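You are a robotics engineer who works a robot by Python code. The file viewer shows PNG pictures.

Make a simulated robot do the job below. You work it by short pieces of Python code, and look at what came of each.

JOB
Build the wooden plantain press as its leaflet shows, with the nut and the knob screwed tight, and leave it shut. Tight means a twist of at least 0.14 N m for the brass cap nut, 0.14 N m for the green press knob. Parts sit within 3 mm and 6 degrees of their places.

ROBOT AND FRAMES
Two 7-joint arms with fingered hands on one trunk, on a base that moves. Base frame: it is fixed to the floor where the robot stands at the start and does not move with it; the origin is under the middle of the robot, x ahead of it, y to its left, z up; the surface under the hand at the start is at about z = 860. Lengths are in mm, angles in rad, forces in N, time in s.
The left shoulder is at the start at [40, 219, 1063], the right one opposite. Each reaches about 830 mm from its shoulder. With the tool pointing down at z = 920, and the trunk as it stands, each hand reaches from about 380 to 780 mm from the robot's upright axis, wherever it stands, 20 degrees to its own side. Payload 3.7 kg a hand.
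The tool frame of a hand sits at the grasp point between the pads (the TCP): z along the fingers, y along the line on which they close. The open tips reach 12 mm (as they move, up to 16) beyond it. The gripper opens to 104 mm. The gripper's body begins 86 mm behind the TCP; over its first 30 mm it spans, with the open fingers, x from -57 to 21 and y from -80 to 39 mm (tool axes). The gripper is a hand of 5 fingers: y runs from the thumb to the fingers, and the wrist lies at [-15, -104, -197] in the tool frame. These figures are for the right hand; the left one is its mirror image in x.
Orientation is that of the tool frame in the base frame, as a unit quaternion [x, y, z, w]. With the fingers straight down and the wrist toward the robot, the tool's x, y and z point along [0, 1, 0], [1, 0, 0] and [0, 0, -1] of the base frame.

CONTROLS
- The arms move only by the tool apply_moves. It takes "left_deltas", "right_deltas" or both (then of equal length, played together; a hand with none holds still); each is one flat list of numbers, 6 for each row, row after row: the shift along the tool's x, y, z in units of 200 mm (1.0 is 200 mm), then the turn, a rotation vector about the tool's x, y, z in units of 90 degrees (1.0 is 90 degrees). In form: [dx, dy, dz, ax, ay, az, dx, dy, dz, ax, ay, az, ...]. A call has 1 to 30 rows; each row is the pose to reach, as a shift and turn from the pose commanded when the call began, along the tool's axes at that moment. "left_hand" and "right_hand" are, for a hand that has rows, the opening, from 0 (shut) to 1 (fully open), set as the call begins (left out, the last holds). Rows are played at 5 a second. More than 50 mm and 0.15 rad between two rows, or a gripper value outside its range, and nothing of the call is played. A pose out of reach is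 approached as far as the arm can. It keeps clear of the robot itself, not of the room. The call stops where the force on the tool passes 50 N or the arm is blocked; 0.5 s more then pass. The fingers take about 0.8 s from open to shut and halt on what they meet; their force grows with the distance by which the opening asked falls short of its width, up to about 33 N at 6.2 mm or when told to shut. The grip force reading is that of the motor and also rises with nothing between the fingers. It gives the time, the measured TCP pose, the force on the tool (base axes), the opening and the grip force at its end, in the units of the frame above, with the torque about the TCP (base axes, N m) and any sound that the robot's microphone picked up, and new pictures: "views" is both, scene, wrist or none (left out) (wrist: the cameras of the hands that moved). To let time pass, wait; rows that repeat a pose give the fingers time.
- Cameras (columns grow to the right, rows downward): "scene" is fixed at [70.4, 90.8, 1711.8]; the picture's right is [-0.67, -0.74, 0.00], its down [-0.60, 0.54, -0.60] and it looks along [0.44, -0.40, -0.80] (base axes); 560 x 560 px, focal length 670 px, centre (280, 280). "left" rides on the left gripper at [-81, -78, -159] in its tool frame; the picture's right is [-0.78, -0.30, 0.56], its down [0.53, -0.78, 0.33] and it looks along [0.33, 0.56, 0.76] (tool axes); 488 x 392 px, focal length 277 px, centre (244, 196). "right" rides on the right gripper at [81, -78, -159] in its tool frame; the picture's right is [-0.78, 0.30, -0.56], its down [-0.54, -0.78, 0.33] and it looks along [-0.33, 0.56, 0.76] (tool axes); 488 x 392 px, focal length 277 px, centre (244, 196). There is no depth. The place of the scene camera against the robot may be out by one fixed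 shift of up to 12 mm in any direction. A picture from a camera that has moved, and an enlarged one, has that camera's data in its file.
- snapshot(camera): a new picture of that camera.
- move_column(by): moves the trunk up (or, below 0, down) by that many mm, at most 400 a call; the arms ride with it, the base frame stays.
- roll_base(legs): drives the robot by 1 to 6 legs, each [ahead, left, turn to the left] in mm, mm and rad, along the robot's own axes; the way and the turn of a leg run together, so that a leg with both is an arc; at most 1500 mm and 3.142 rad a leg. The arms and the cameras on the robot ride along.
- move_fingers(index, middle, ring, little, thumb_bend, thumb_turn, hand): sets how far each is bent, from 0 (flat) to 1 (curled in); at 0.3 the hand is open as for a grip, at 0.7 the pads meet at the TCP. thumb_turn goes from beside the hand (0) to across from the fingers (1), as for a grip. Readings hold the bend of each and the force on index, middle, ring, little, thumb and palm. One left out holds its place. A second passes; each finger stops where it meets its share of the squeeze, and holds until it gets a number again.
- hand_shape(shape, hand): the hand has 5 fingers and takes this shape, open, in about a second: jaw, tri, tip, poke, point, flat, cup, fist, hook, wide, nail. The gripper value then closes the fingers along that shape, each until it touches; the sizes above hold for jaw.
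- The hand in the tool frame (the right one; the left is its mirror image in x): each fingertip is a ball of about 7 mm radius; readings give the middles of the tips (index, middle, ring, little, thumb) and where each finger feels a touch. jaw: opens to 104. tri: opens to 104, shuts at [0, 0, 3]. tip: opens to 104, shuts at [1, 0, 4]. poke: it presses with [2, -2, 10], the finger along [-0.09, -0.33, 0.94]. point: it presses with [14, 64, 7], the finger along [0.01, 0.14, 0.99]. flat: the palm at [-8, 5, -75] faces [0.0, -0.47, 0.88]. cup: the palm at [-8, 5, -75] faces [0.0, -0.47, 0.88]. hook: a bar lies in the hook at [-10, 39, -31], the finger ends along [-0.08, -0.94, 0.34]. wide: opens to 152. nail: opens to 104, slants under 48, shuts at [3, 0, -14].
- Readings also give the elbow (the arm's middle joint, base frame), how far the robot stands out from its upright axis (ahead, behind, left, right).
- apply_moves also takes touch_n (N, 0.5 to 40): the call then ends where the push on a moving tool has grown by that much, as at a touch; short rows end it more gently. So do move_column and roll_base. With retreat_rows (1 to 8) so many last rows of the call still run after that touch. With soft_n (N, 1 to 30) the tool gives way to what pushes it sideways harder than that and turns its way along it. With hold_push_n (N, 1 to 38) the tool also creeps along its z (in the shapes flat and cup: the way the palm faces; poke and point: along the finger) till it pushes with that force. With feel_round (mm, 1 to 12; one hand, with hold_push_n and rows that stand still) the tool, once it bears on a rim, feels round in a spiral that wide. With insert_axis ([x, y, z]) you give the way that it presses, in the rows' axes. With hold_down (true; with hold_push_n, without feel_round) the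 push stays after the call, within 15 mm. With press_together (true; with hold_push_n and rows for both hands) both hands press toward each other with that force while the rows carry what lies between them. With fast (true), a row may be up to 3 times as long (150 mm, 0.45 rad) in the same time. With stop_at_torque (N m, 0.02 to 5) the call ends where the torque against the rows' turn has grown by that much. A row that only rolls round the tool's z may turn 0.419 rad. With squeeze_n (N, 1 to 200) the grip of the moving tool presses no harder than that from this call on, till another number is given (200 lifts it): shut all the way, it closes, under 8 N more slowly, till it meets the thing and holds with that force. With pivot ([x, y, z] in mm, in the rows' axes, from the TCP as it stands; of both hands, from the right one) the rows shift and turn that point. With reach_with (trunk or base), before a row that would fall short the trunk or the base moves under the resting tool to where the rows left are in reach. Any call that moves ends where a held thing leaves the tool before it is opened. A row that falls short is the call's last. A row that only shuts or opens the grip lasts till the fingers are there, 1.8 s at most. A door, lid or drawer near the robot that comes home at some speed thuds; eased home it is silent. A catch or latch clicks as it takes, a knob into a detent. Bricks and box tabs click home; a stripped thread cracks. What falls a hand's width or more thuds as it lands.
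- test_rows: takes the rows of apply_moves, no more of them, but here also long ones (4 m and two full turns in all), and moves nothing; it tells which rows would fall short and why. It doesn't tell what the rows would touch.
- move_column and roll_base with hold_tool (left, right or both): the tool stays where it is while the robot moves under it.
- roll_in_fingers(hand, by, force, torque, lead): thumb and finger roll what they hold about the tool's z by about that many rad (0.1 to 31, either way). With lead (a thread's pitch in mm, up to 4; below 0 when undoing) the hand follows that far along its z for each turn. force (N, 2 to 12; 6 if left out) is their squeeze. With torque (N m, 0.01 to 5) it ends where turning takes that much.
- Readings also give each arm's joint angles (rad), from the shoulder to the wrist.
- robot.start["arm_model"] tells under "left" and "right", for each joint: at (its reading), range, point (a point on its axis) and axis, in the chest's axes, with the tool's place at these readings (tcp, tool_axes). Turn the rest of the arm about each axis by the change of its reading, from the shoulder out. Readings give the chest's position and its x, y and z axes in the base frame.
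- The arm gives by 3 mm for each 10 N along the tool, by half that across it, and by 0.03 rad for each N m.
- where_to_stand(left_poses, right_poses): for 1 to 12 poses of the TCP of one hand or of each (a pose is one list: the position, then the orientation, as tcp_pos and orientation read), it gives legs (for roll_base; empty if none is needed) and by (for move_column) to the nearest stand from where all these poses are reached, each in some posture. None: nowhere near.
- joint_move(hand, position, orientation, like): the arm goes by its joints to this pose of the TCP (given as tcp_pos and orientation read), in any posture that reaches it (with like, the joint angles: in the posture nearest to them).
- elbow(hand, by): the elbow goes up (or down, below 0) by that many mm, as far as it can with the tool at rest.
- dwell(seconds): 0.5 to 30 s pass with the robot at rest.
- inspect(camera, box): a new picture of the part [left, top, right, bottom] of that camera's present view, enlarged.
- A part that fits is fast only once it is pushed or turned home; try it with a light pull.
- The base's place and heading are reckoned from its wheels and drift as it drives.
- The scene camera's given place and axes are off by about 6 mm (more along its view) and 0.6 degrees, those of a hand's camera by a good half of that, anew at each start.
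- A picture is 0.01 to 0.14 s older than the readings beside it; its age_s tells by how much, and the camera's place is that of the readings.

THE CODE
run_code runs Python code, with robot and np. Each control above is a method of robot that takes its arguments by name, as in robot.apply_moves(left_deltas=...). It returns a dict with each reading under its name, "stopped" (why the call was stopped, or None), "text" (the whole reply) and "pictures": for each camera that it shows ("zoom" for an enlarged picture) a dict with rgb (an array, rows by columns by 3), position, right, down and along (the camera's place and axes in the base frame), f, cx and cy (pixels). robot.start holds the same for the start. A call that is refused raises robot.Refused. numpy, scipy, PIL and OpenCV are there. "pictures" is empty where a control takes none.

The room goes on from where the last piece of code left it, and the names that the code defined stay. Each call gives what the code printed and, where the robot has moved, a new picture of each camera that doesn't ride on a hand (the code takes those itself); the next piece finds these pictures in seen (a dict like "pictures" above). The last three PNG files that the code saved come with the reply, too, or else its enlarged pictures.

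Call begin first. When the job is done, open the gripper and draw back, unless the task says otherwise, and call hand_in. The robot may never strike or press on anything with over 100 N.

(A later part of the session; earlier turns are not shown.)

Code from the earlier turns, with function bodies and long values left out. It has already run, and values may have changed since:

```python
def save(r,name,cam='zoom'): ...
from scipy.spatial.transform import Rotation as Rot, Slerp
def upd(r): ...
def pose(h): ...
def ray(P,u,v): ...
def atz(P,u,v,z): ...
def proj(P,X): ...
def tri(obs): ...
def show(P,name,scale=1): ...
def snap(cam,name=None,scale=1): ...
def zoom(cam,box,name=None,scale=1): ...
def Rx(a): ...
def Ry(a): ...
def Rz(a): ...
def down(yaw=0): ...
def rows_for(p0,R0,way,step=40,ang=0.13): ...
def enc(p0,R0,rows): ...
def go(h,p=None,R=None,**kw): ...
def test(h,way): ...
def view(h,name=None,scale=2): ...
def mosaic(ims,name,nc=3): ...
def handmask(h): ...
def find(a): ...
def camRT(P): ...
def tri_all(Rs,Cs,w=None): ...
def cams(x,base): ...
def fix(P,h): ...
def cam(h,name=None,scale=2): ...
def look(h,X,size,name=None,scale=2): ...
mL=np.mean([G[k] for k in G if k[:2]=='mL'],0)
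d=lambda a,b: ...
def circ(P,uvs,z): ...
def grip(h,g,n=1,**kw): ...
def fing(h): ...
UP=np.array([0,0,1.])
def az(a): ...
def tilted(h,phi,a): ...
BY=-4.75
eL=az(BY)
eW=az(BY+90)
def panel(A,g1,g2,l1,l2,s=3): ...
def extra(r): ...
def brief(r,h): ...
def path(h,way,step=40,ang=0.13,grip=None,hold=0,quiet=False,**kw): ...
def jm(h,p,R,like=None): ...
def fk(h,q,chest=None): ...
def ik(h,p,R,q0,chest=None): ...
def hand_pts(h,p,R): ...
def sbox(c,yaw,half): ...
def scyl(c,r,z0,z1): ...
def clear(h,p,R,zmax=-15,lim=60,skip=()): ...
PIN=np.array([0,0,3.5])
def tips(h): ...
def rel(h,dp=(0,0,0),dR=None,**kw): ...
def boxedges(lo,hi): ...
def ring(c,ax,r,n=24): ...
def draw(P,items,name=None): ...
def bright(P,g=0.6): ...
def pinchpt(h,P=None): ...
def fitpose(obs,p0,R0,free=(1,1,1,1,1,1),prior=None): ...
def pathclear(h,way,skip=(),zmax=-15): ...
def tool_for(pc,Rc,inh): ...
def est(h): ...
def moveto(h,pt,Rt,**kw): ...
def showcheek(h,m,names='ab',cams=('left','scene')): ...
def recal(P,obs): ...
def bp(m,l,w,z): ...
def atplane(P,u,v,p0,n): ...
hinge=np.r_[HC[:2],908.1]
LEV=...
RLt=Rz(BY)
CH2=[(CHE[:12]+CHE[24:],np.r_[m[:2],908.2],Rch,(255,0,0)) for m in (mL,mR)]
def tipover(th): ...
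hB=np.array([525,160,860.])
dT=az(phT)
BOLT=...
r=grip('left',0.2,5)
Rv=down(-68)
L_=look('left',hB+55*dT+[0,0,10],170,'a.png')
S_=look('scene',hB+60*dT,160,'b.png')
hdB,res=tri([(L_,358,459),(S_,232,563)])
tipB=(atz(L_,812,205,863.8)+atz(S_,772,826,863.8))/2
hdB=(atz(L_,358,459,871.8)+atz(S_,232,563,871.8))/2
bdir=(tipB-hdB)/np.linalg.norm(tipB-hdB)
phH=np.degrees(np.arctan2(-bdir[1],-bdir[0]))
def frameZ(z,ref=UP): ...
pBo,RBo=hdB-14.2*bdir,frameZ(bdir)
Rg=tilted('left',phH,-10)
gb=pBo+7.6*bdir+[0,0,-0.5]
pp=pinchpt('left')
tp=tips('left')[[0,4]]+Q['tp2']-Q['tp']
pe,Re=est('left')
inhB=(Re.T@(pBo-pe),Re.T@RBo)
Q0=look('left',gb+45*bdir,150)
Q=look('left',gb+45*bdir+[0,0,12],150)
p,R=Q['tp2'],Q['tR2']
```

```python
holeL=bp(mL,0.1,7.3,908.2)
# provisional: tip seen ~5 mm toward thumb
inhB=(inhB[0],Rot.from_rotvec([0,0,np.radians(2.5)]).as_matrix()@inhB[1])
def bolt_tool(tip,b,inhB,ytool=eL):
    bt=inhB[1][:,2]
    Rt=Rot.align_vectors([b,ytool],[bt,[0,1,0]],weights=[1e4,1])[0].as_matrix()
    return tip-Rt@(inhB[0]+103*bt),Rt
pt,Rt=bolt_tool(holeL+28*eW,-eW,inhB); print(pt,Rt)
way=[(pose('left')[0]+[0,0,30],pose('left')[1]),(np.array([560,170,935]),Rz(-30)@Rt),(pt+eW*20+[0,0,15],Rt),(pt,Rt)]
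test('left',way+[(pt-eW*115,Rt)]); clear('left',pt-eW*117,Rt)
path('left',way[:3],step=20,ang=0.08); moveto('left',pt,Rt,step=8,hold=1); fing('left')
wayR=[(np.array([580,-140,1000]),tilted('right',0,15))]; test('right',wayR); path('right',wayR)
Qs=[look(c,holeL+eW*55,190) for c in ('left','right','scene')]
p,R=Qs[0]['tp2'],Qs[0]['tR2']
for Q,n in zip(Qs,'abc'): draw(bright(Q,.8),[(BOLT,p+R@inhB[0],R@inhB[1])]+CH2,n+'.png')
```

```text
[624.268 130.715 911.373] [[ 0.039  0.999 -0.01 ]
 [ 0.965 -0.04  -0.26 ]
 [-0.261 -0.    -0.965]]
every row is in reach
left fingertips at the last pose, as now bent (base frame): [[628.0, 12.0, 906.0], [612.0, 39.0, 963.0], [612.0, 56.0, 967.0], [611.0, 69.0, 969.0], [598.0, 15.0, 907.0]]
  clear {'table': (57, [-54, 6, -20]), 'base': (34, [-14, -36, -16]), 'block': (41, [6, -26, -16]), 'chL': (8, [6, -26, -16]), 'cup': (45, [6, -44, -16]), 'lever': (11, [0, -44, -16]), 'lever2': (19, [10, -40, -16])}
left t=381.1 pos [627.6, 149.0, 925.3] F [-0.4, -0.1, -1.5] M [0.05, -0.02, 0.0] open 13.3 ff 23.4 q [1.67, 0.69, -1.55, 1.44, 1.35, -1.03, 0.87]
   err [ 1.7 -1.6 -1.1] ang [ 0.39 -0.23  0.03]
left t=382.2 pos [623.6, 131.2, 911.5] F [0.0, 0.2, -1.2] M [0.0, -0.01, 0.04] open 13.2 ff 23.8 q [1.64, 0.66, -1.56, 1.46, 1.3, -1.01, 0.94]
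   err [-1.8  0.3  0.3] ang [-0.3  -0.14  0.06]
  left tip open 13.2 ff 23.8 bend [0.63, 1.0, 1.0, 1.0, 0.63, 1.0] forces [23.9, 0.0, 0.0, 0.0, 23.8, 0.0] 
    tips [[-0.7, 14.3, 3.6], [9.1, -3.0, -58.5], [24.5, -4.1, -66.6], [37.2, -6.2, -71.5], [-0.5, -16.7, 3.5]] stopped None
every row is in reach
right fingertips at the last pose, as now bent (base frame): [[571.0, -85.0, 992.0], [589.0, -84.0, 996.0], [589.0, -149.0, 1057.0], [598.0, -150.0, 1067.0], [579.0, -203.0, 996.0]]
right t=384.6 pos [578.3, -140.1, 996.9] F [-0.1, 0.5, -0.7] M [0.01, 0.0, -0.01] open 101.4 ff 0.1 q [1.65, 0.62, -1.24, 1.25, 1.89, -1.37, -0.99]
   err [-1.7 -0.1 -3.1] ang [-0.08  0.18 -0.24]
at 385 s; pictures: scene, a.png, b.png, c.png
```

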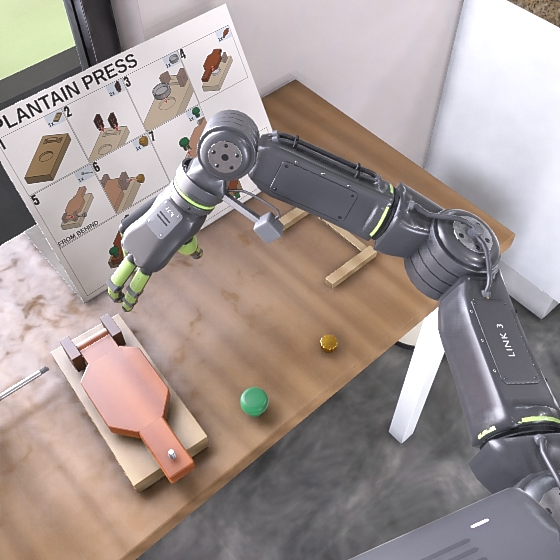

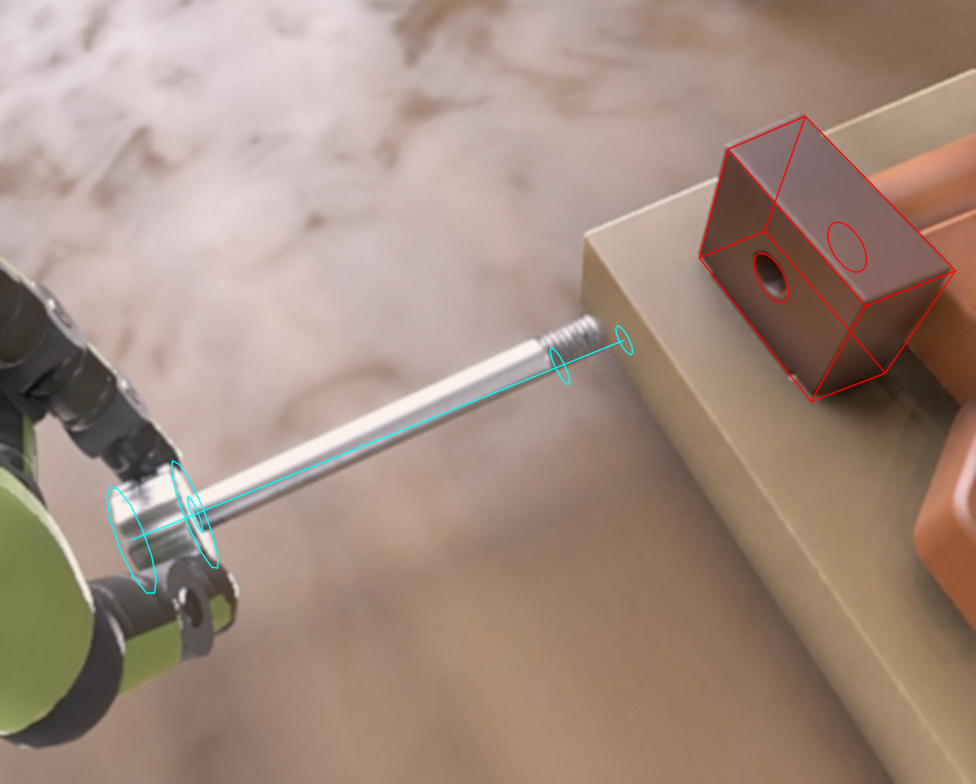

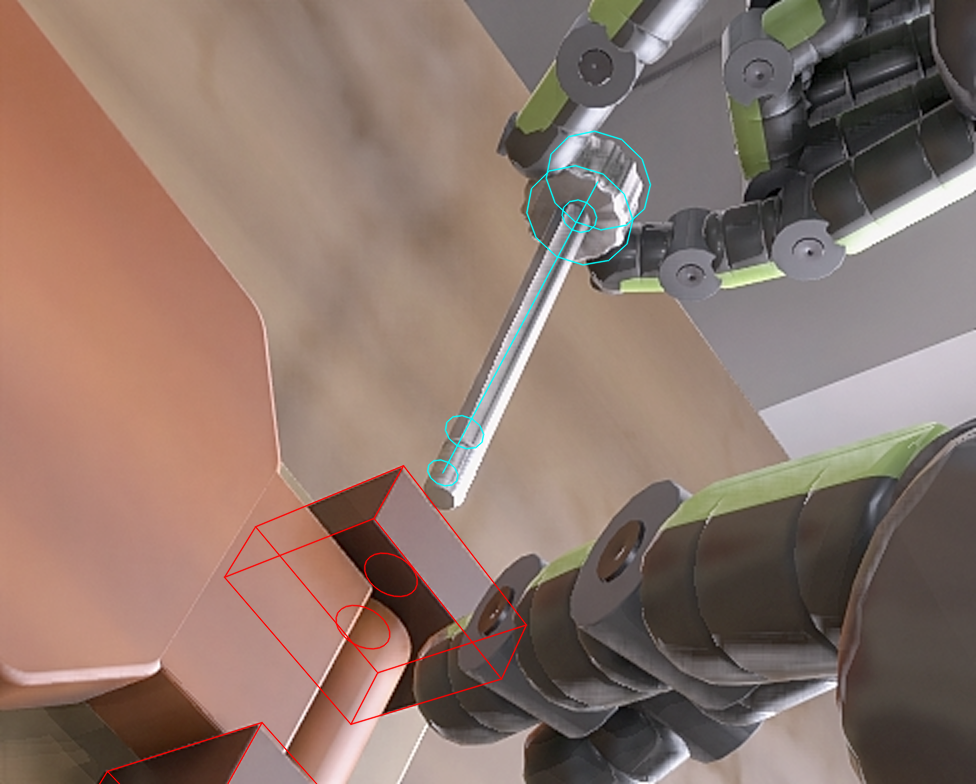

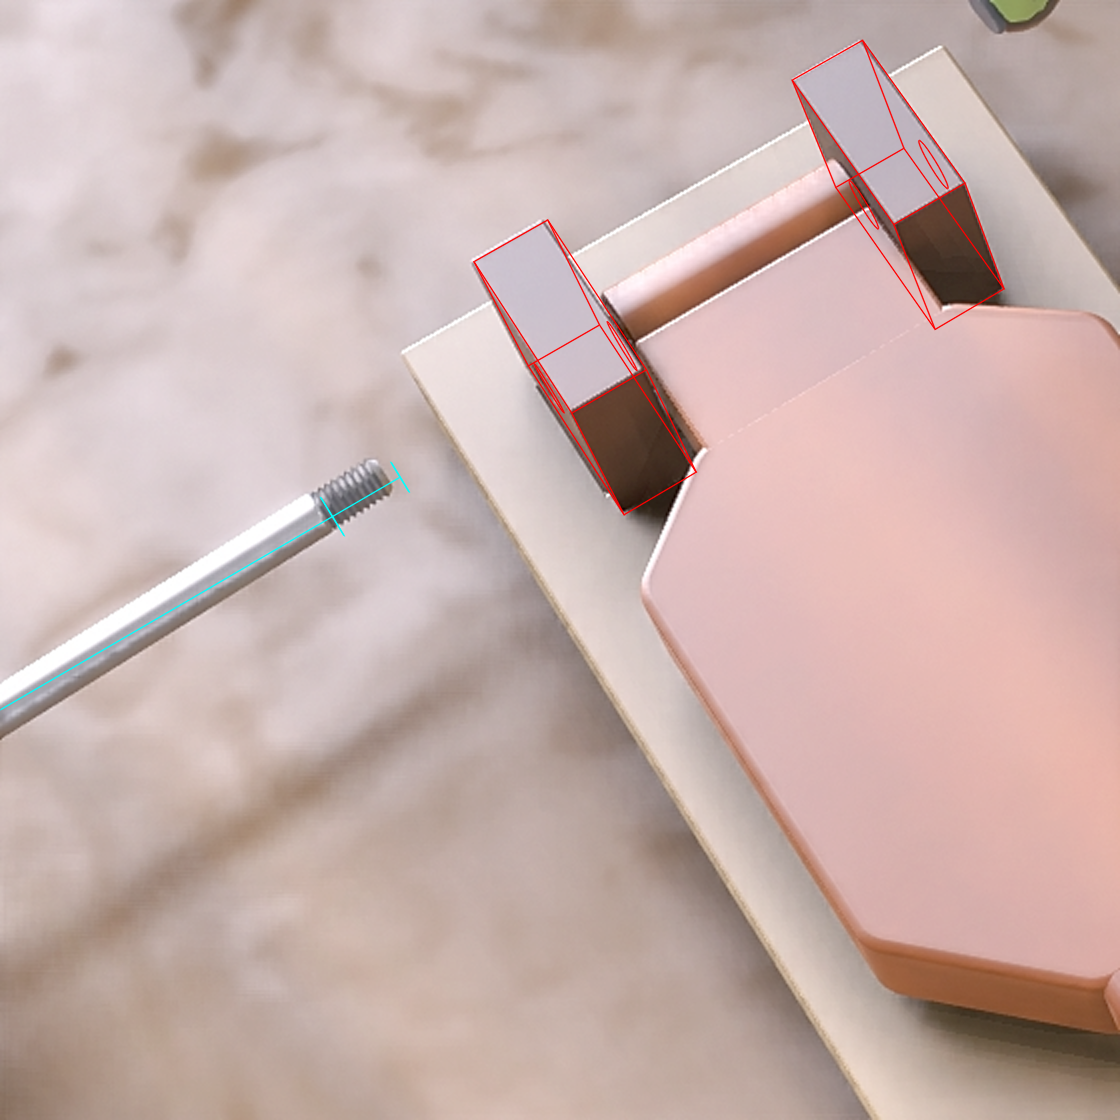

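```python
hd,res=tri([(Qs[0],197,515),(Qs[1],573,217)]); print((hd-holeL)@Rz(BY),res)
Qz=[look(c,holeL+eW*16+[0,0,3],85) for c in ('left','right','scene')]
for Q,n in zip(Qz,'abc'): show(bright(Q,.8),n+'.png')
```

```text
[ -1.001 117.402  -1.389] [[0.5, 1.7], [1.3, 1.1]]
at 385 s; pictures: a.png, b.png, c.png
```

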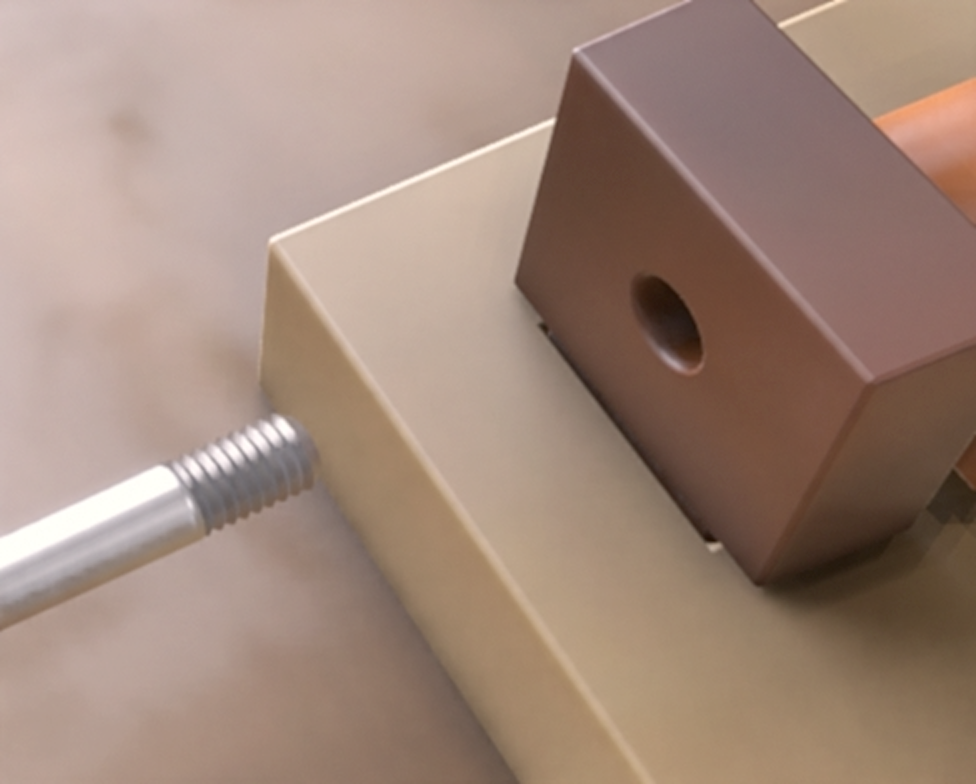

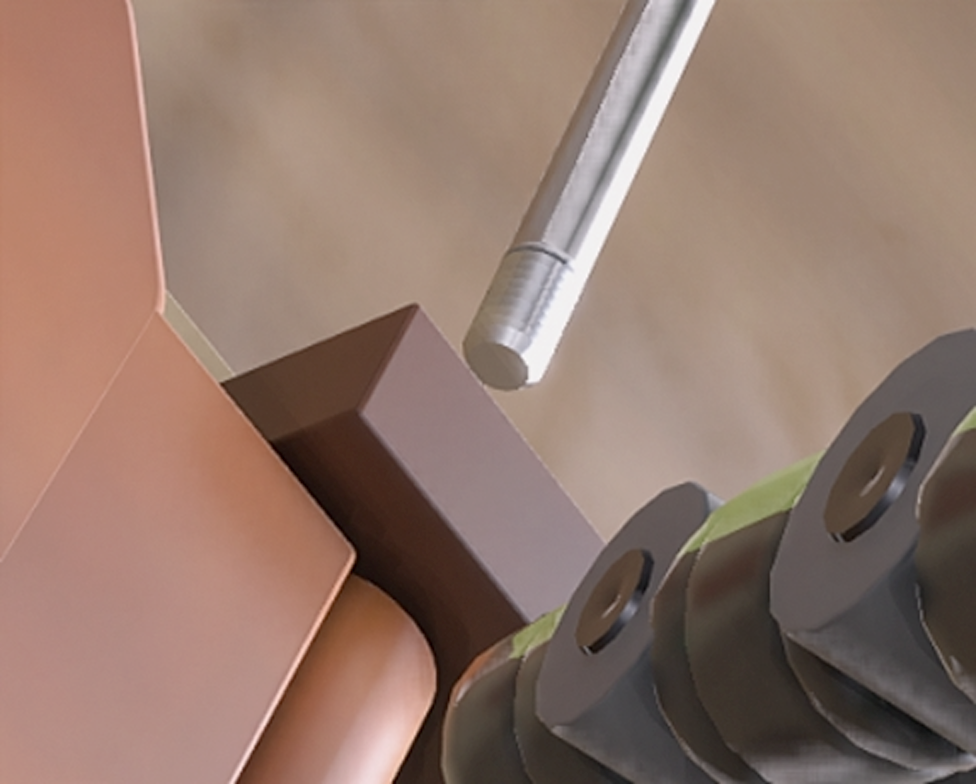

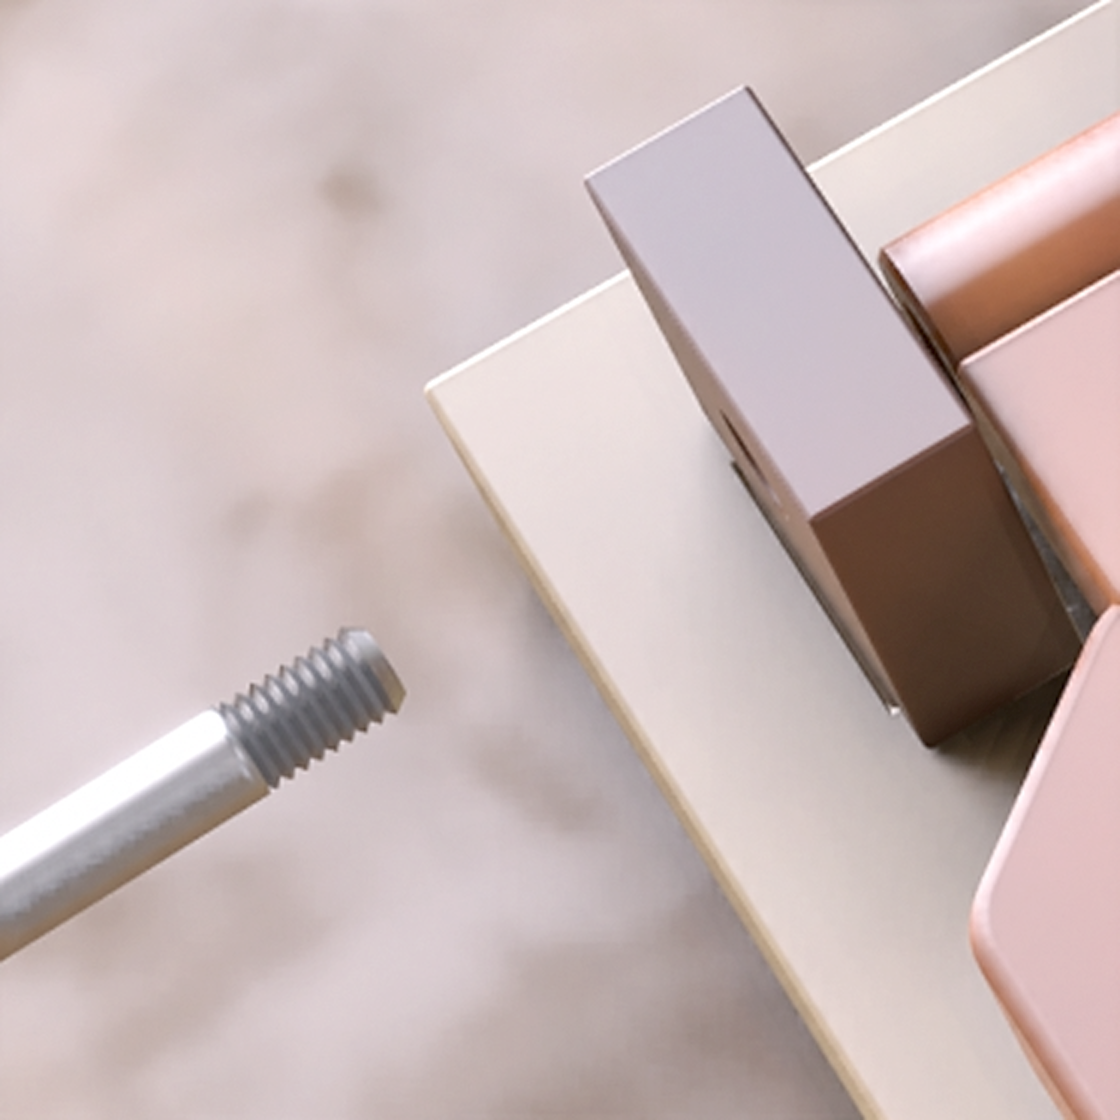

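```python
L_,R_,S_=Qz
CK={k:atz(S_,*uv,925.9) for k,uv in dict(FL=(584,181),FR=(748,86),NL=(811,519),NR=(975,425)).items()}
CK['NLb']=np.r_[CK['NL'][:2],890]; CK['FLb']=np.r_[CK['FL'][:2],890]; CK['base']=atz(S_,424,390,890)
for k in CK: print(k,((CK[k]-holeL)@Rz(BY)).round(2))
L_=recal(L_,[(CK['FL'],(573,52)),(CK['NL'],(870,385)),(CK['NLb'],(762,587)),(CK['FLb'],(515,282)),(CK['base'],(269,241))])
R_=recal(R_,[(CK['NL'],(416,303)),(CK['NR'],(360,413))])
hl=atplane(L_,667,324,(CK['FL']+CK['NL'])/2,eW); print('hole',(hl-holeL)@Rz(BY), 'dia',np.linalg.norm(atplane(L_,640,272,hl,eW)-atplane(L_,694,376,hl,eW)))
t1,res=tri([(L_,306,446),(S_,388,661),(R_,497,366)]); print((t1-holeL)@Rz(BY),res)
t2,res=tri([(L_,186.5,499.5),(S_,243,748.5),(R_,545,270)]); print((t2-holeL)@Rz(BY),res)
```

```text
FL [18.78  0.13 17.7 ]
FR [ 18.97 -13.65  17.7 ]
NL [-18.33  -0.41  17.7 ]
NR [-18.42 -13.88  17.7 ]
NLb [-18.33  -0.41 -18.2 ]
FLb [ 18.78   0.13 -18.2 ]
base [ 34.54  16.82 -18.2 ]
  recal [-0.06  0.3  -0.64] rms 0.248
  recal [0.26 0.27 0.34] rms 0.17800000000000002
hole [ 0.429 -0.14  -0.106] dia 10.047947689846943
[ 4.68  29.686 -4.538] [[-0.8, 0.3], [1.3, -0.2], [0.5, -0.1]]
[ 3.439 41.722 -3.029] [[-0.8, 1.0], [1.1, -1.1], [0.3, -0.0]]
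at 385 s; pictures: none, as the robot has not moved
```

```python
holeL=holeL+Rz(BY)@[0.3,-0.1,-0.1]
tip=t1+Rz(BY)@[-0.2,0,0.4]; b=(tip-hd)/np.linalg.norm(tip-hd)
p,R=L_['tp2']+L_['shift'],L_['tR2']
inhB=(R.T@(tip-103*b-p),R.T@frameZ(b))
pt,Rt=bolt_tool(holeL+25*eW,-eW,inhB)
moveto('left',pt-L_['shift'],Rt,step=3,ang=0.03,hold=2)
Qz=[look(c,holeL+eW*16+[0,0,3],85) for c in ('left','right','scene')]
AX=[(np.zeros(3),eW*60)]+ring(eW*25,eW,3,12)+ring(eW*37,eW,3.9,12)+ring(eW*0,eW,5,16)
for Q,n in zip(Qz,'abc'): draw(bright(Q,.8),[(AX,holeL,np.eye(3))],n+'.png')
```

```text
left t=386.3 pos [625.2, 126.3, 910.9] F [0.6, -0.2, -1.4] M [0.0, 0.02, 0.02] open 13.1 ff 24.3 q [1.62, 0.66, -1.53, 1.43, 1.38, -0.98, 0.83]
   err [ 0.2 -0.7 -1.5] ang [-0.19  0.04 -0.16]
at 386 s; pictures: scene, a.png, b.png, c.png
```

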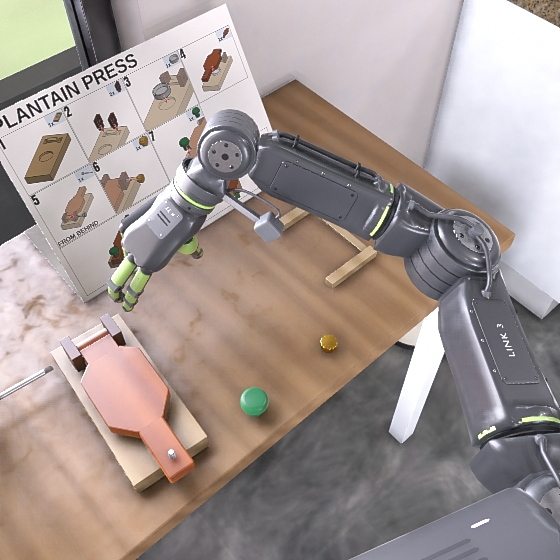

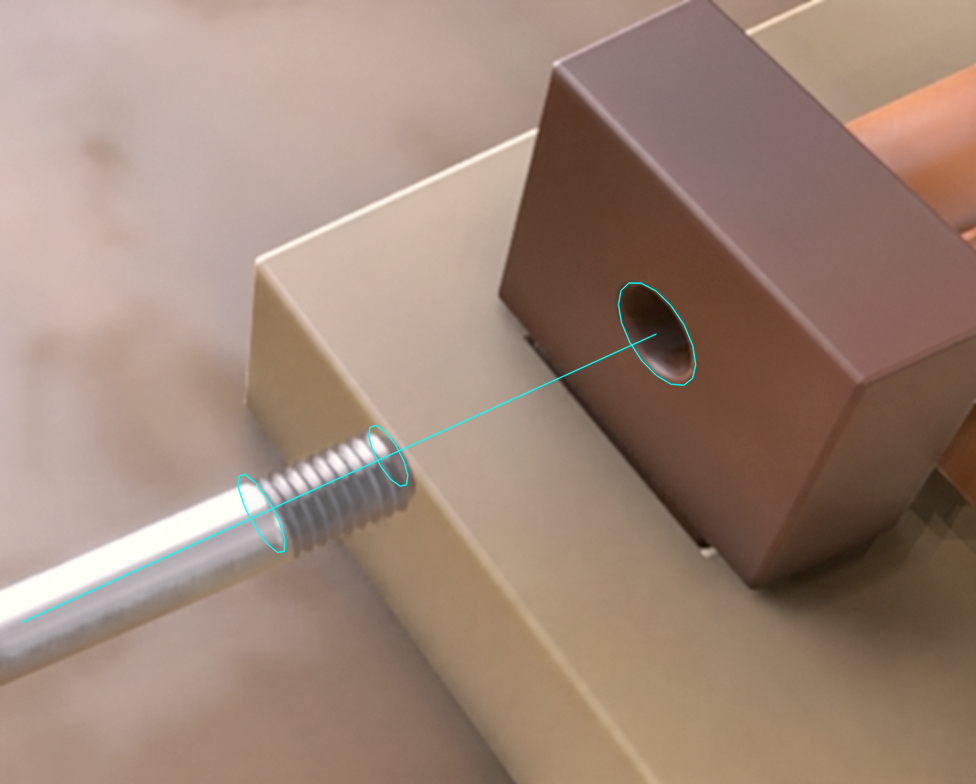

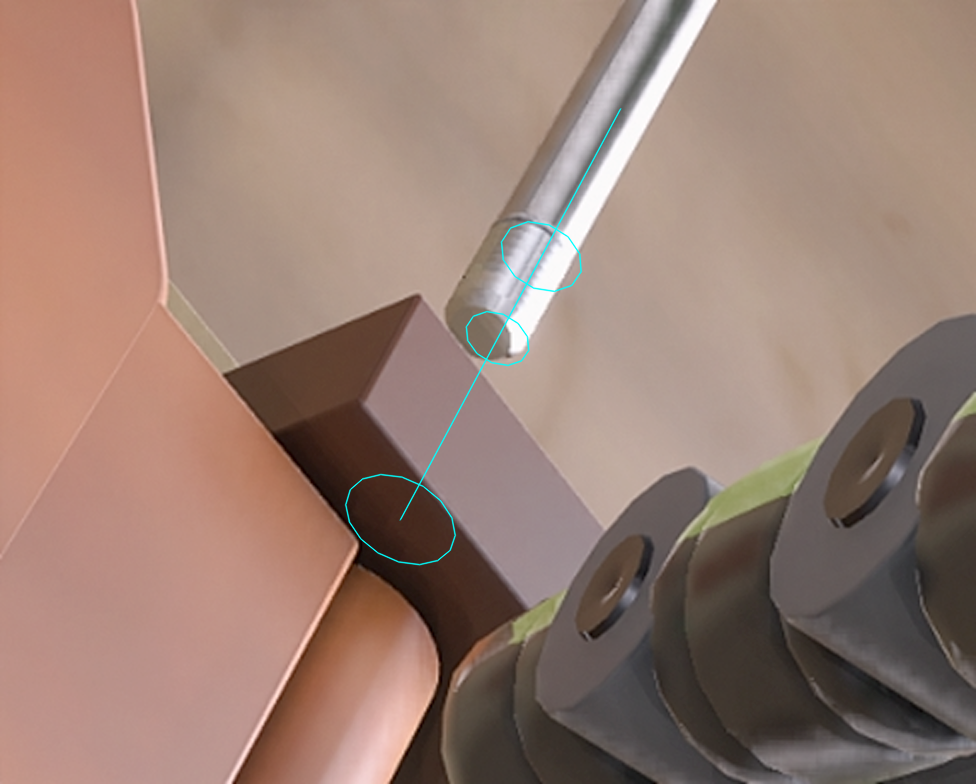

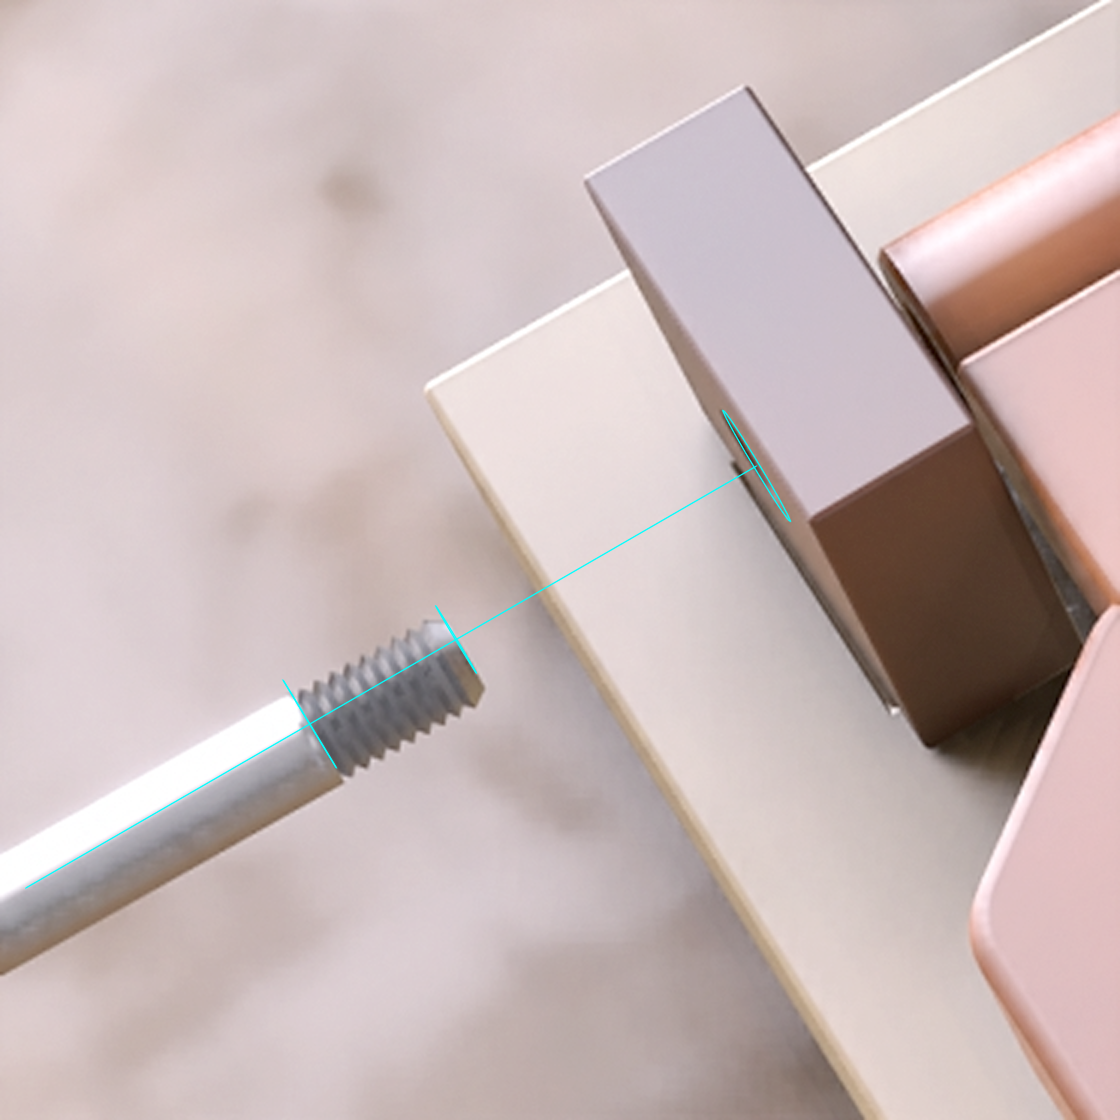

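```python
L_,R_,S_=Qz
L_=recal(L_,[(CK['FL'],(553,65)),(CK['NL'],(861,387)),(CK['NLb'],(754,589)),(CK['FLb'],(500,294)),(CK['base'],(255,262))])
R_=recal(R_,[(CK['NL'],(419,294)),(CK['NR'],(363,402))])
t1,res=tri([(L_,402,466),(S_,467,654),(R_,480,336)]); e1=(t1-holeL)@Rz(BY); print(e1,res)
t2,res=tri([(L_,275,520),(S_,319,738),(R_,527,241)]); e2=(t2-holeL)@Rz(BY); print(e2,res)
e=(2*e1+e2)/3
rel('left',Rz(BY)@[-e[0],-(e1[1]-3),-e[2]],step=3,hold=2)
Qz=[look(c,holeL+eW*6+[0,0,2],70) for c in ('left','scene')]
AX=[(np.zeros(3),eW*60)]+ring(eW*3,eW,3,12)+ring(eW*15,eW,3.9,12)+ring(eW*0,eW,5,16)
for Q,n in zip(Qz,'abc'): draw(bright(Q,.8),[(AX,holeL,np.eye(3))],n+'.png')
```

```text
recal [-0.32  0.22  0.44] rms 0.27599999999999997
  recal [0.32 0.16 0.33] rms 0.13999999999999999
[-1.148 24.587 -0.575] [[-3.3, -0.4], [2.9, -3.0], [-1.6, -2.3]]
[-1.754 36.779  0.52 ] [[-0.5, 3.5], [1.5, -2.3], [1.7, 0.8]]
left t=388.4 pos [623.7, 104.0, 912.4] F [-0.2, 0.2, -1.1] M [-0.02, -0.01, -0.01] open 13.1 ff 23.3 q [1.64, 0.62, -1.56, 1.43, 1.36, -0.97, 0.88]
   err [-1.1 -0.7  1.3] ang [0. 0. 0.]
at 388 s; pictures: scene, a.png, b.png
```

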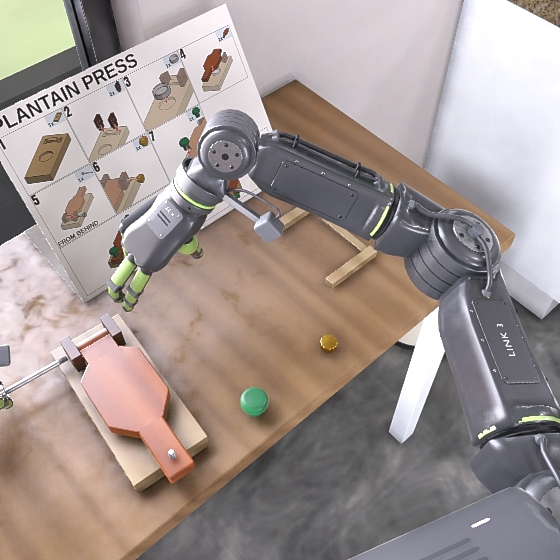

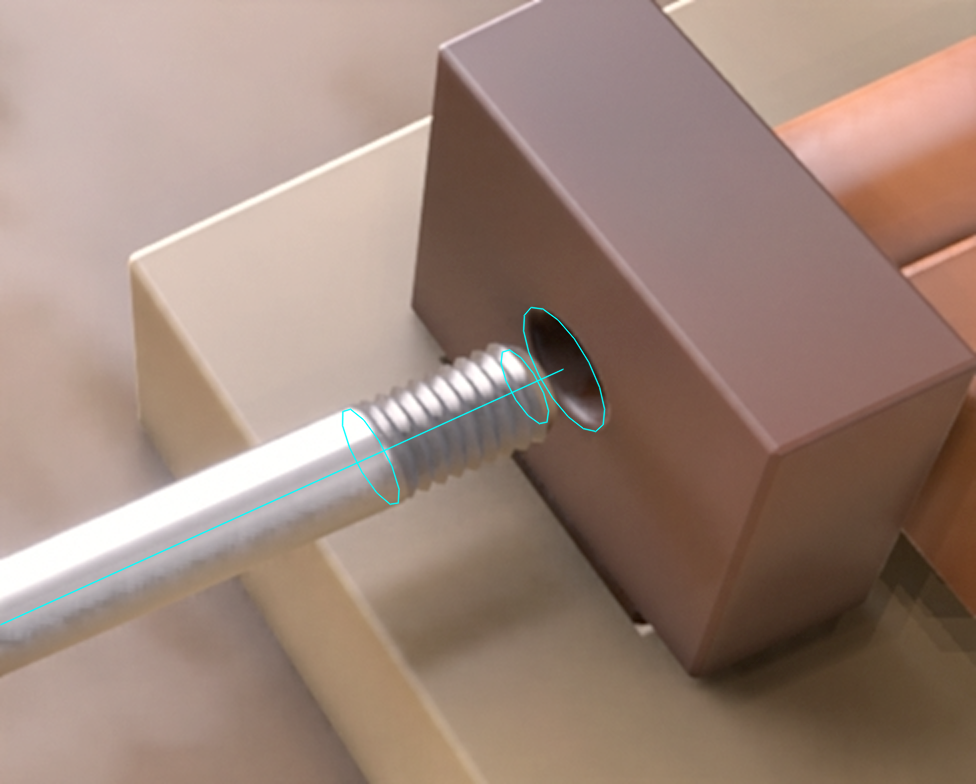

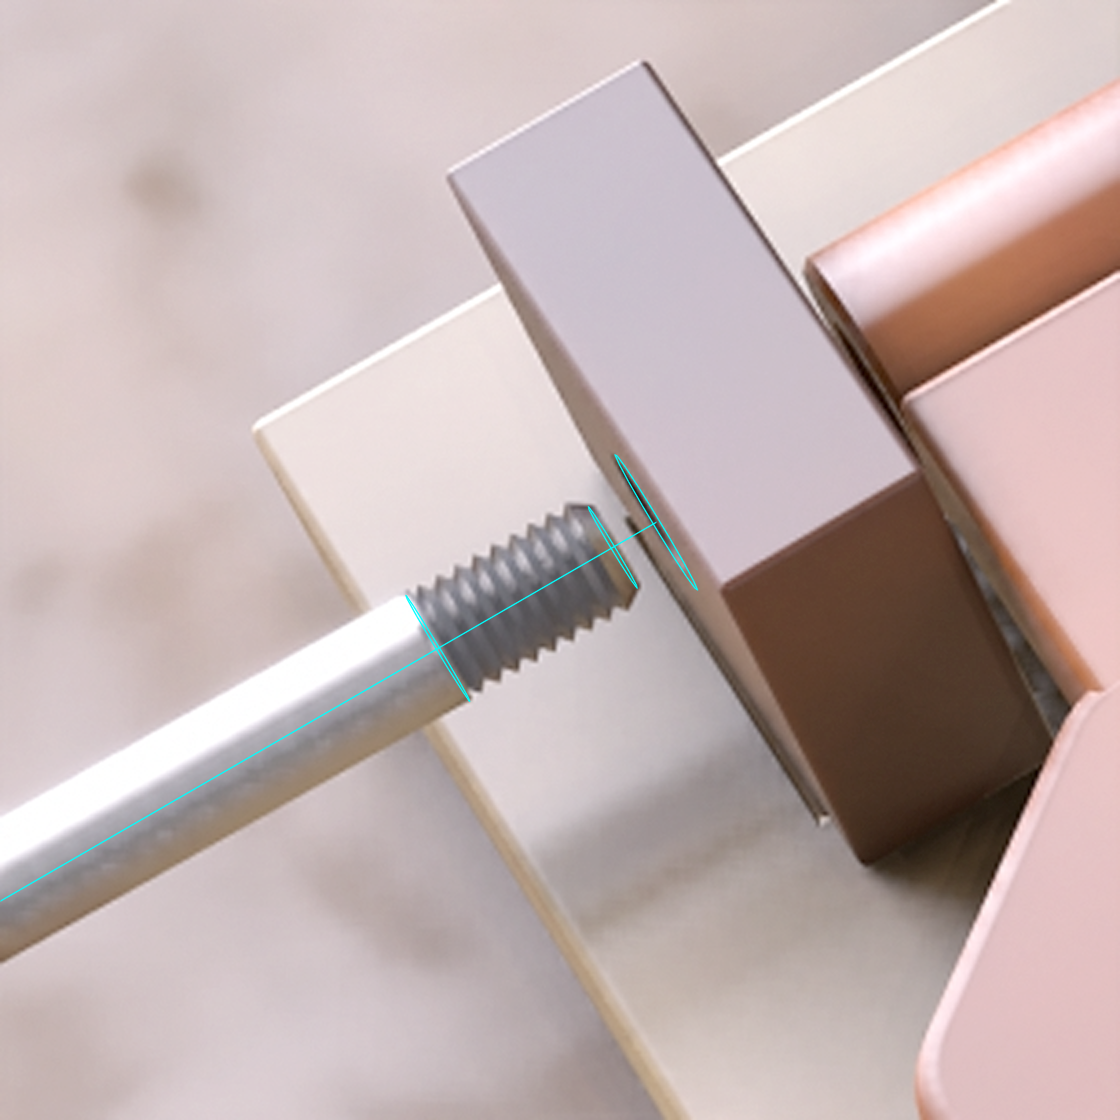

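```python
r=rel('left',-eW*13,step=1.5,touch_n=2.5)
if not r['stopped']: r=rel('left',-eW*17,step=1.5,touch_n=2.5)
S_=look('scene',holeL+eW*20,170); draw(S_,[(AX[:1],holeL,np.eye(3)),(LEV,hinge,RLt)]+CH2,'a.png')
L_=look('left',holeL+eW*20,170,'b.png')
```

```text
left t=390.6 pos [623.8, 90.9, 913.0] F [0.2, 0.4, 0.3] M [0.0, -0.01, 0.04] open 13.1 ff 24.2 q [1.64, 0.59, -1.56, 1.43, 1.34, -0.97, 0.92]
   err [ 1.2 -0.1  0.6] ang [0. 0. 0.]
left t=392.0 pos [623.7, 88.5, 912.5] F [0.6, 0.2, 0.2] M [0.02, 0.0, -0.03] open 13.1 ff 24.1 q [1.64, 0.59, -1.56, 1.43, 1.34, -0.98, 0.92]
   !! stopped in row 4 (left hand): the force on the tool changed by as much as was asked; the commanded pose now lies on the row's line, as far along as the tool got
   err [ 1.3 14.5 -0.5] ang [ 0.08 -0.08  0.01]
at 392 s; pictures: scene, a.png, b.png
```

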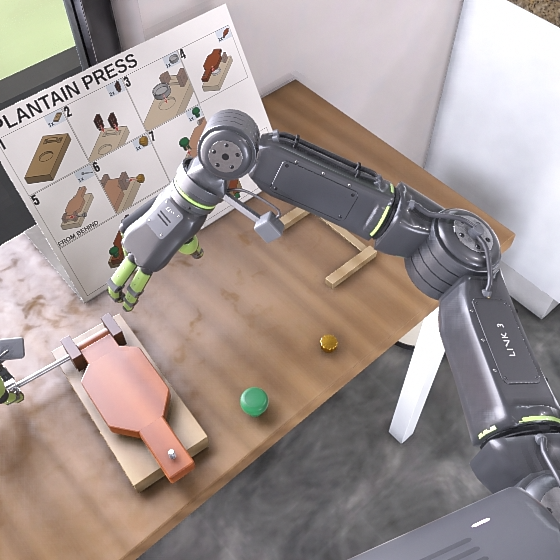

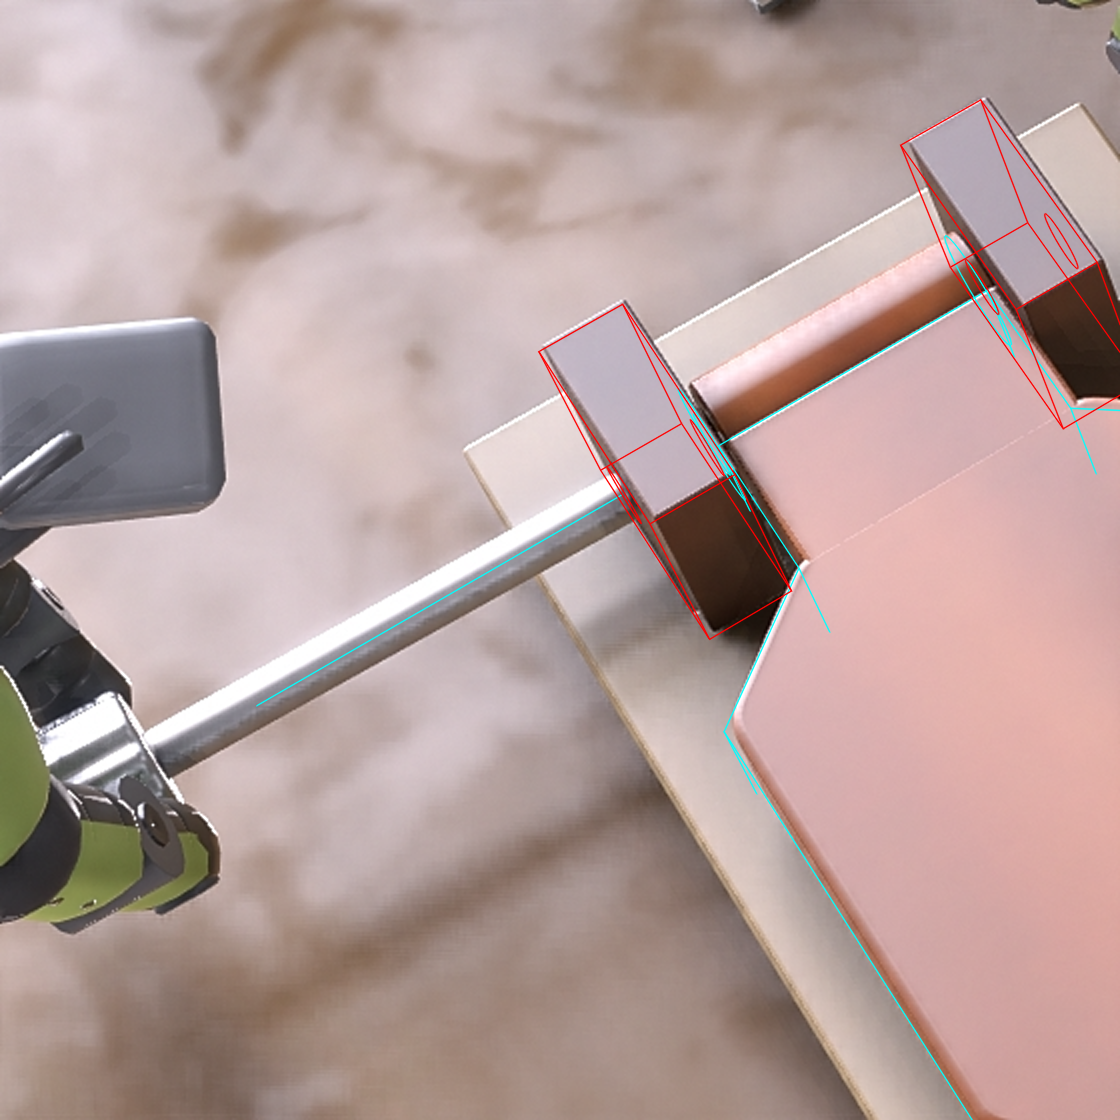

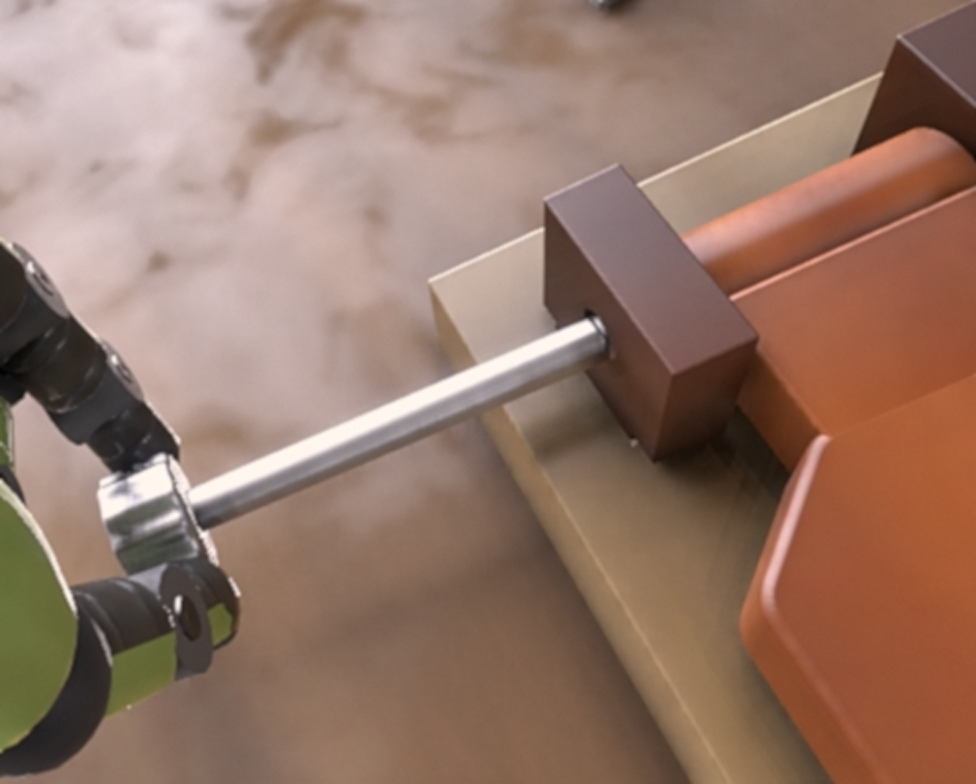

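```python
r=upd(robot.dwell(seconds=1.5)); print(r['left_contact_force'],r['left_moment'])
L_=look('left',holeL,45,'a.png'); S_=look('scene',holeL-eW*5,70,'b.png')
R_=look('right',holeL+eW*40,150,'c.png'); L2=look('left',holeL+eW*40,150); S2=look('scene',holeL+eW*40,150)
```

```text
[0.1, 0.1, -0.6] [0.04, 0.01, 0.0]
at 393 s; pictures: scene, a.png, b.png, c.png
```

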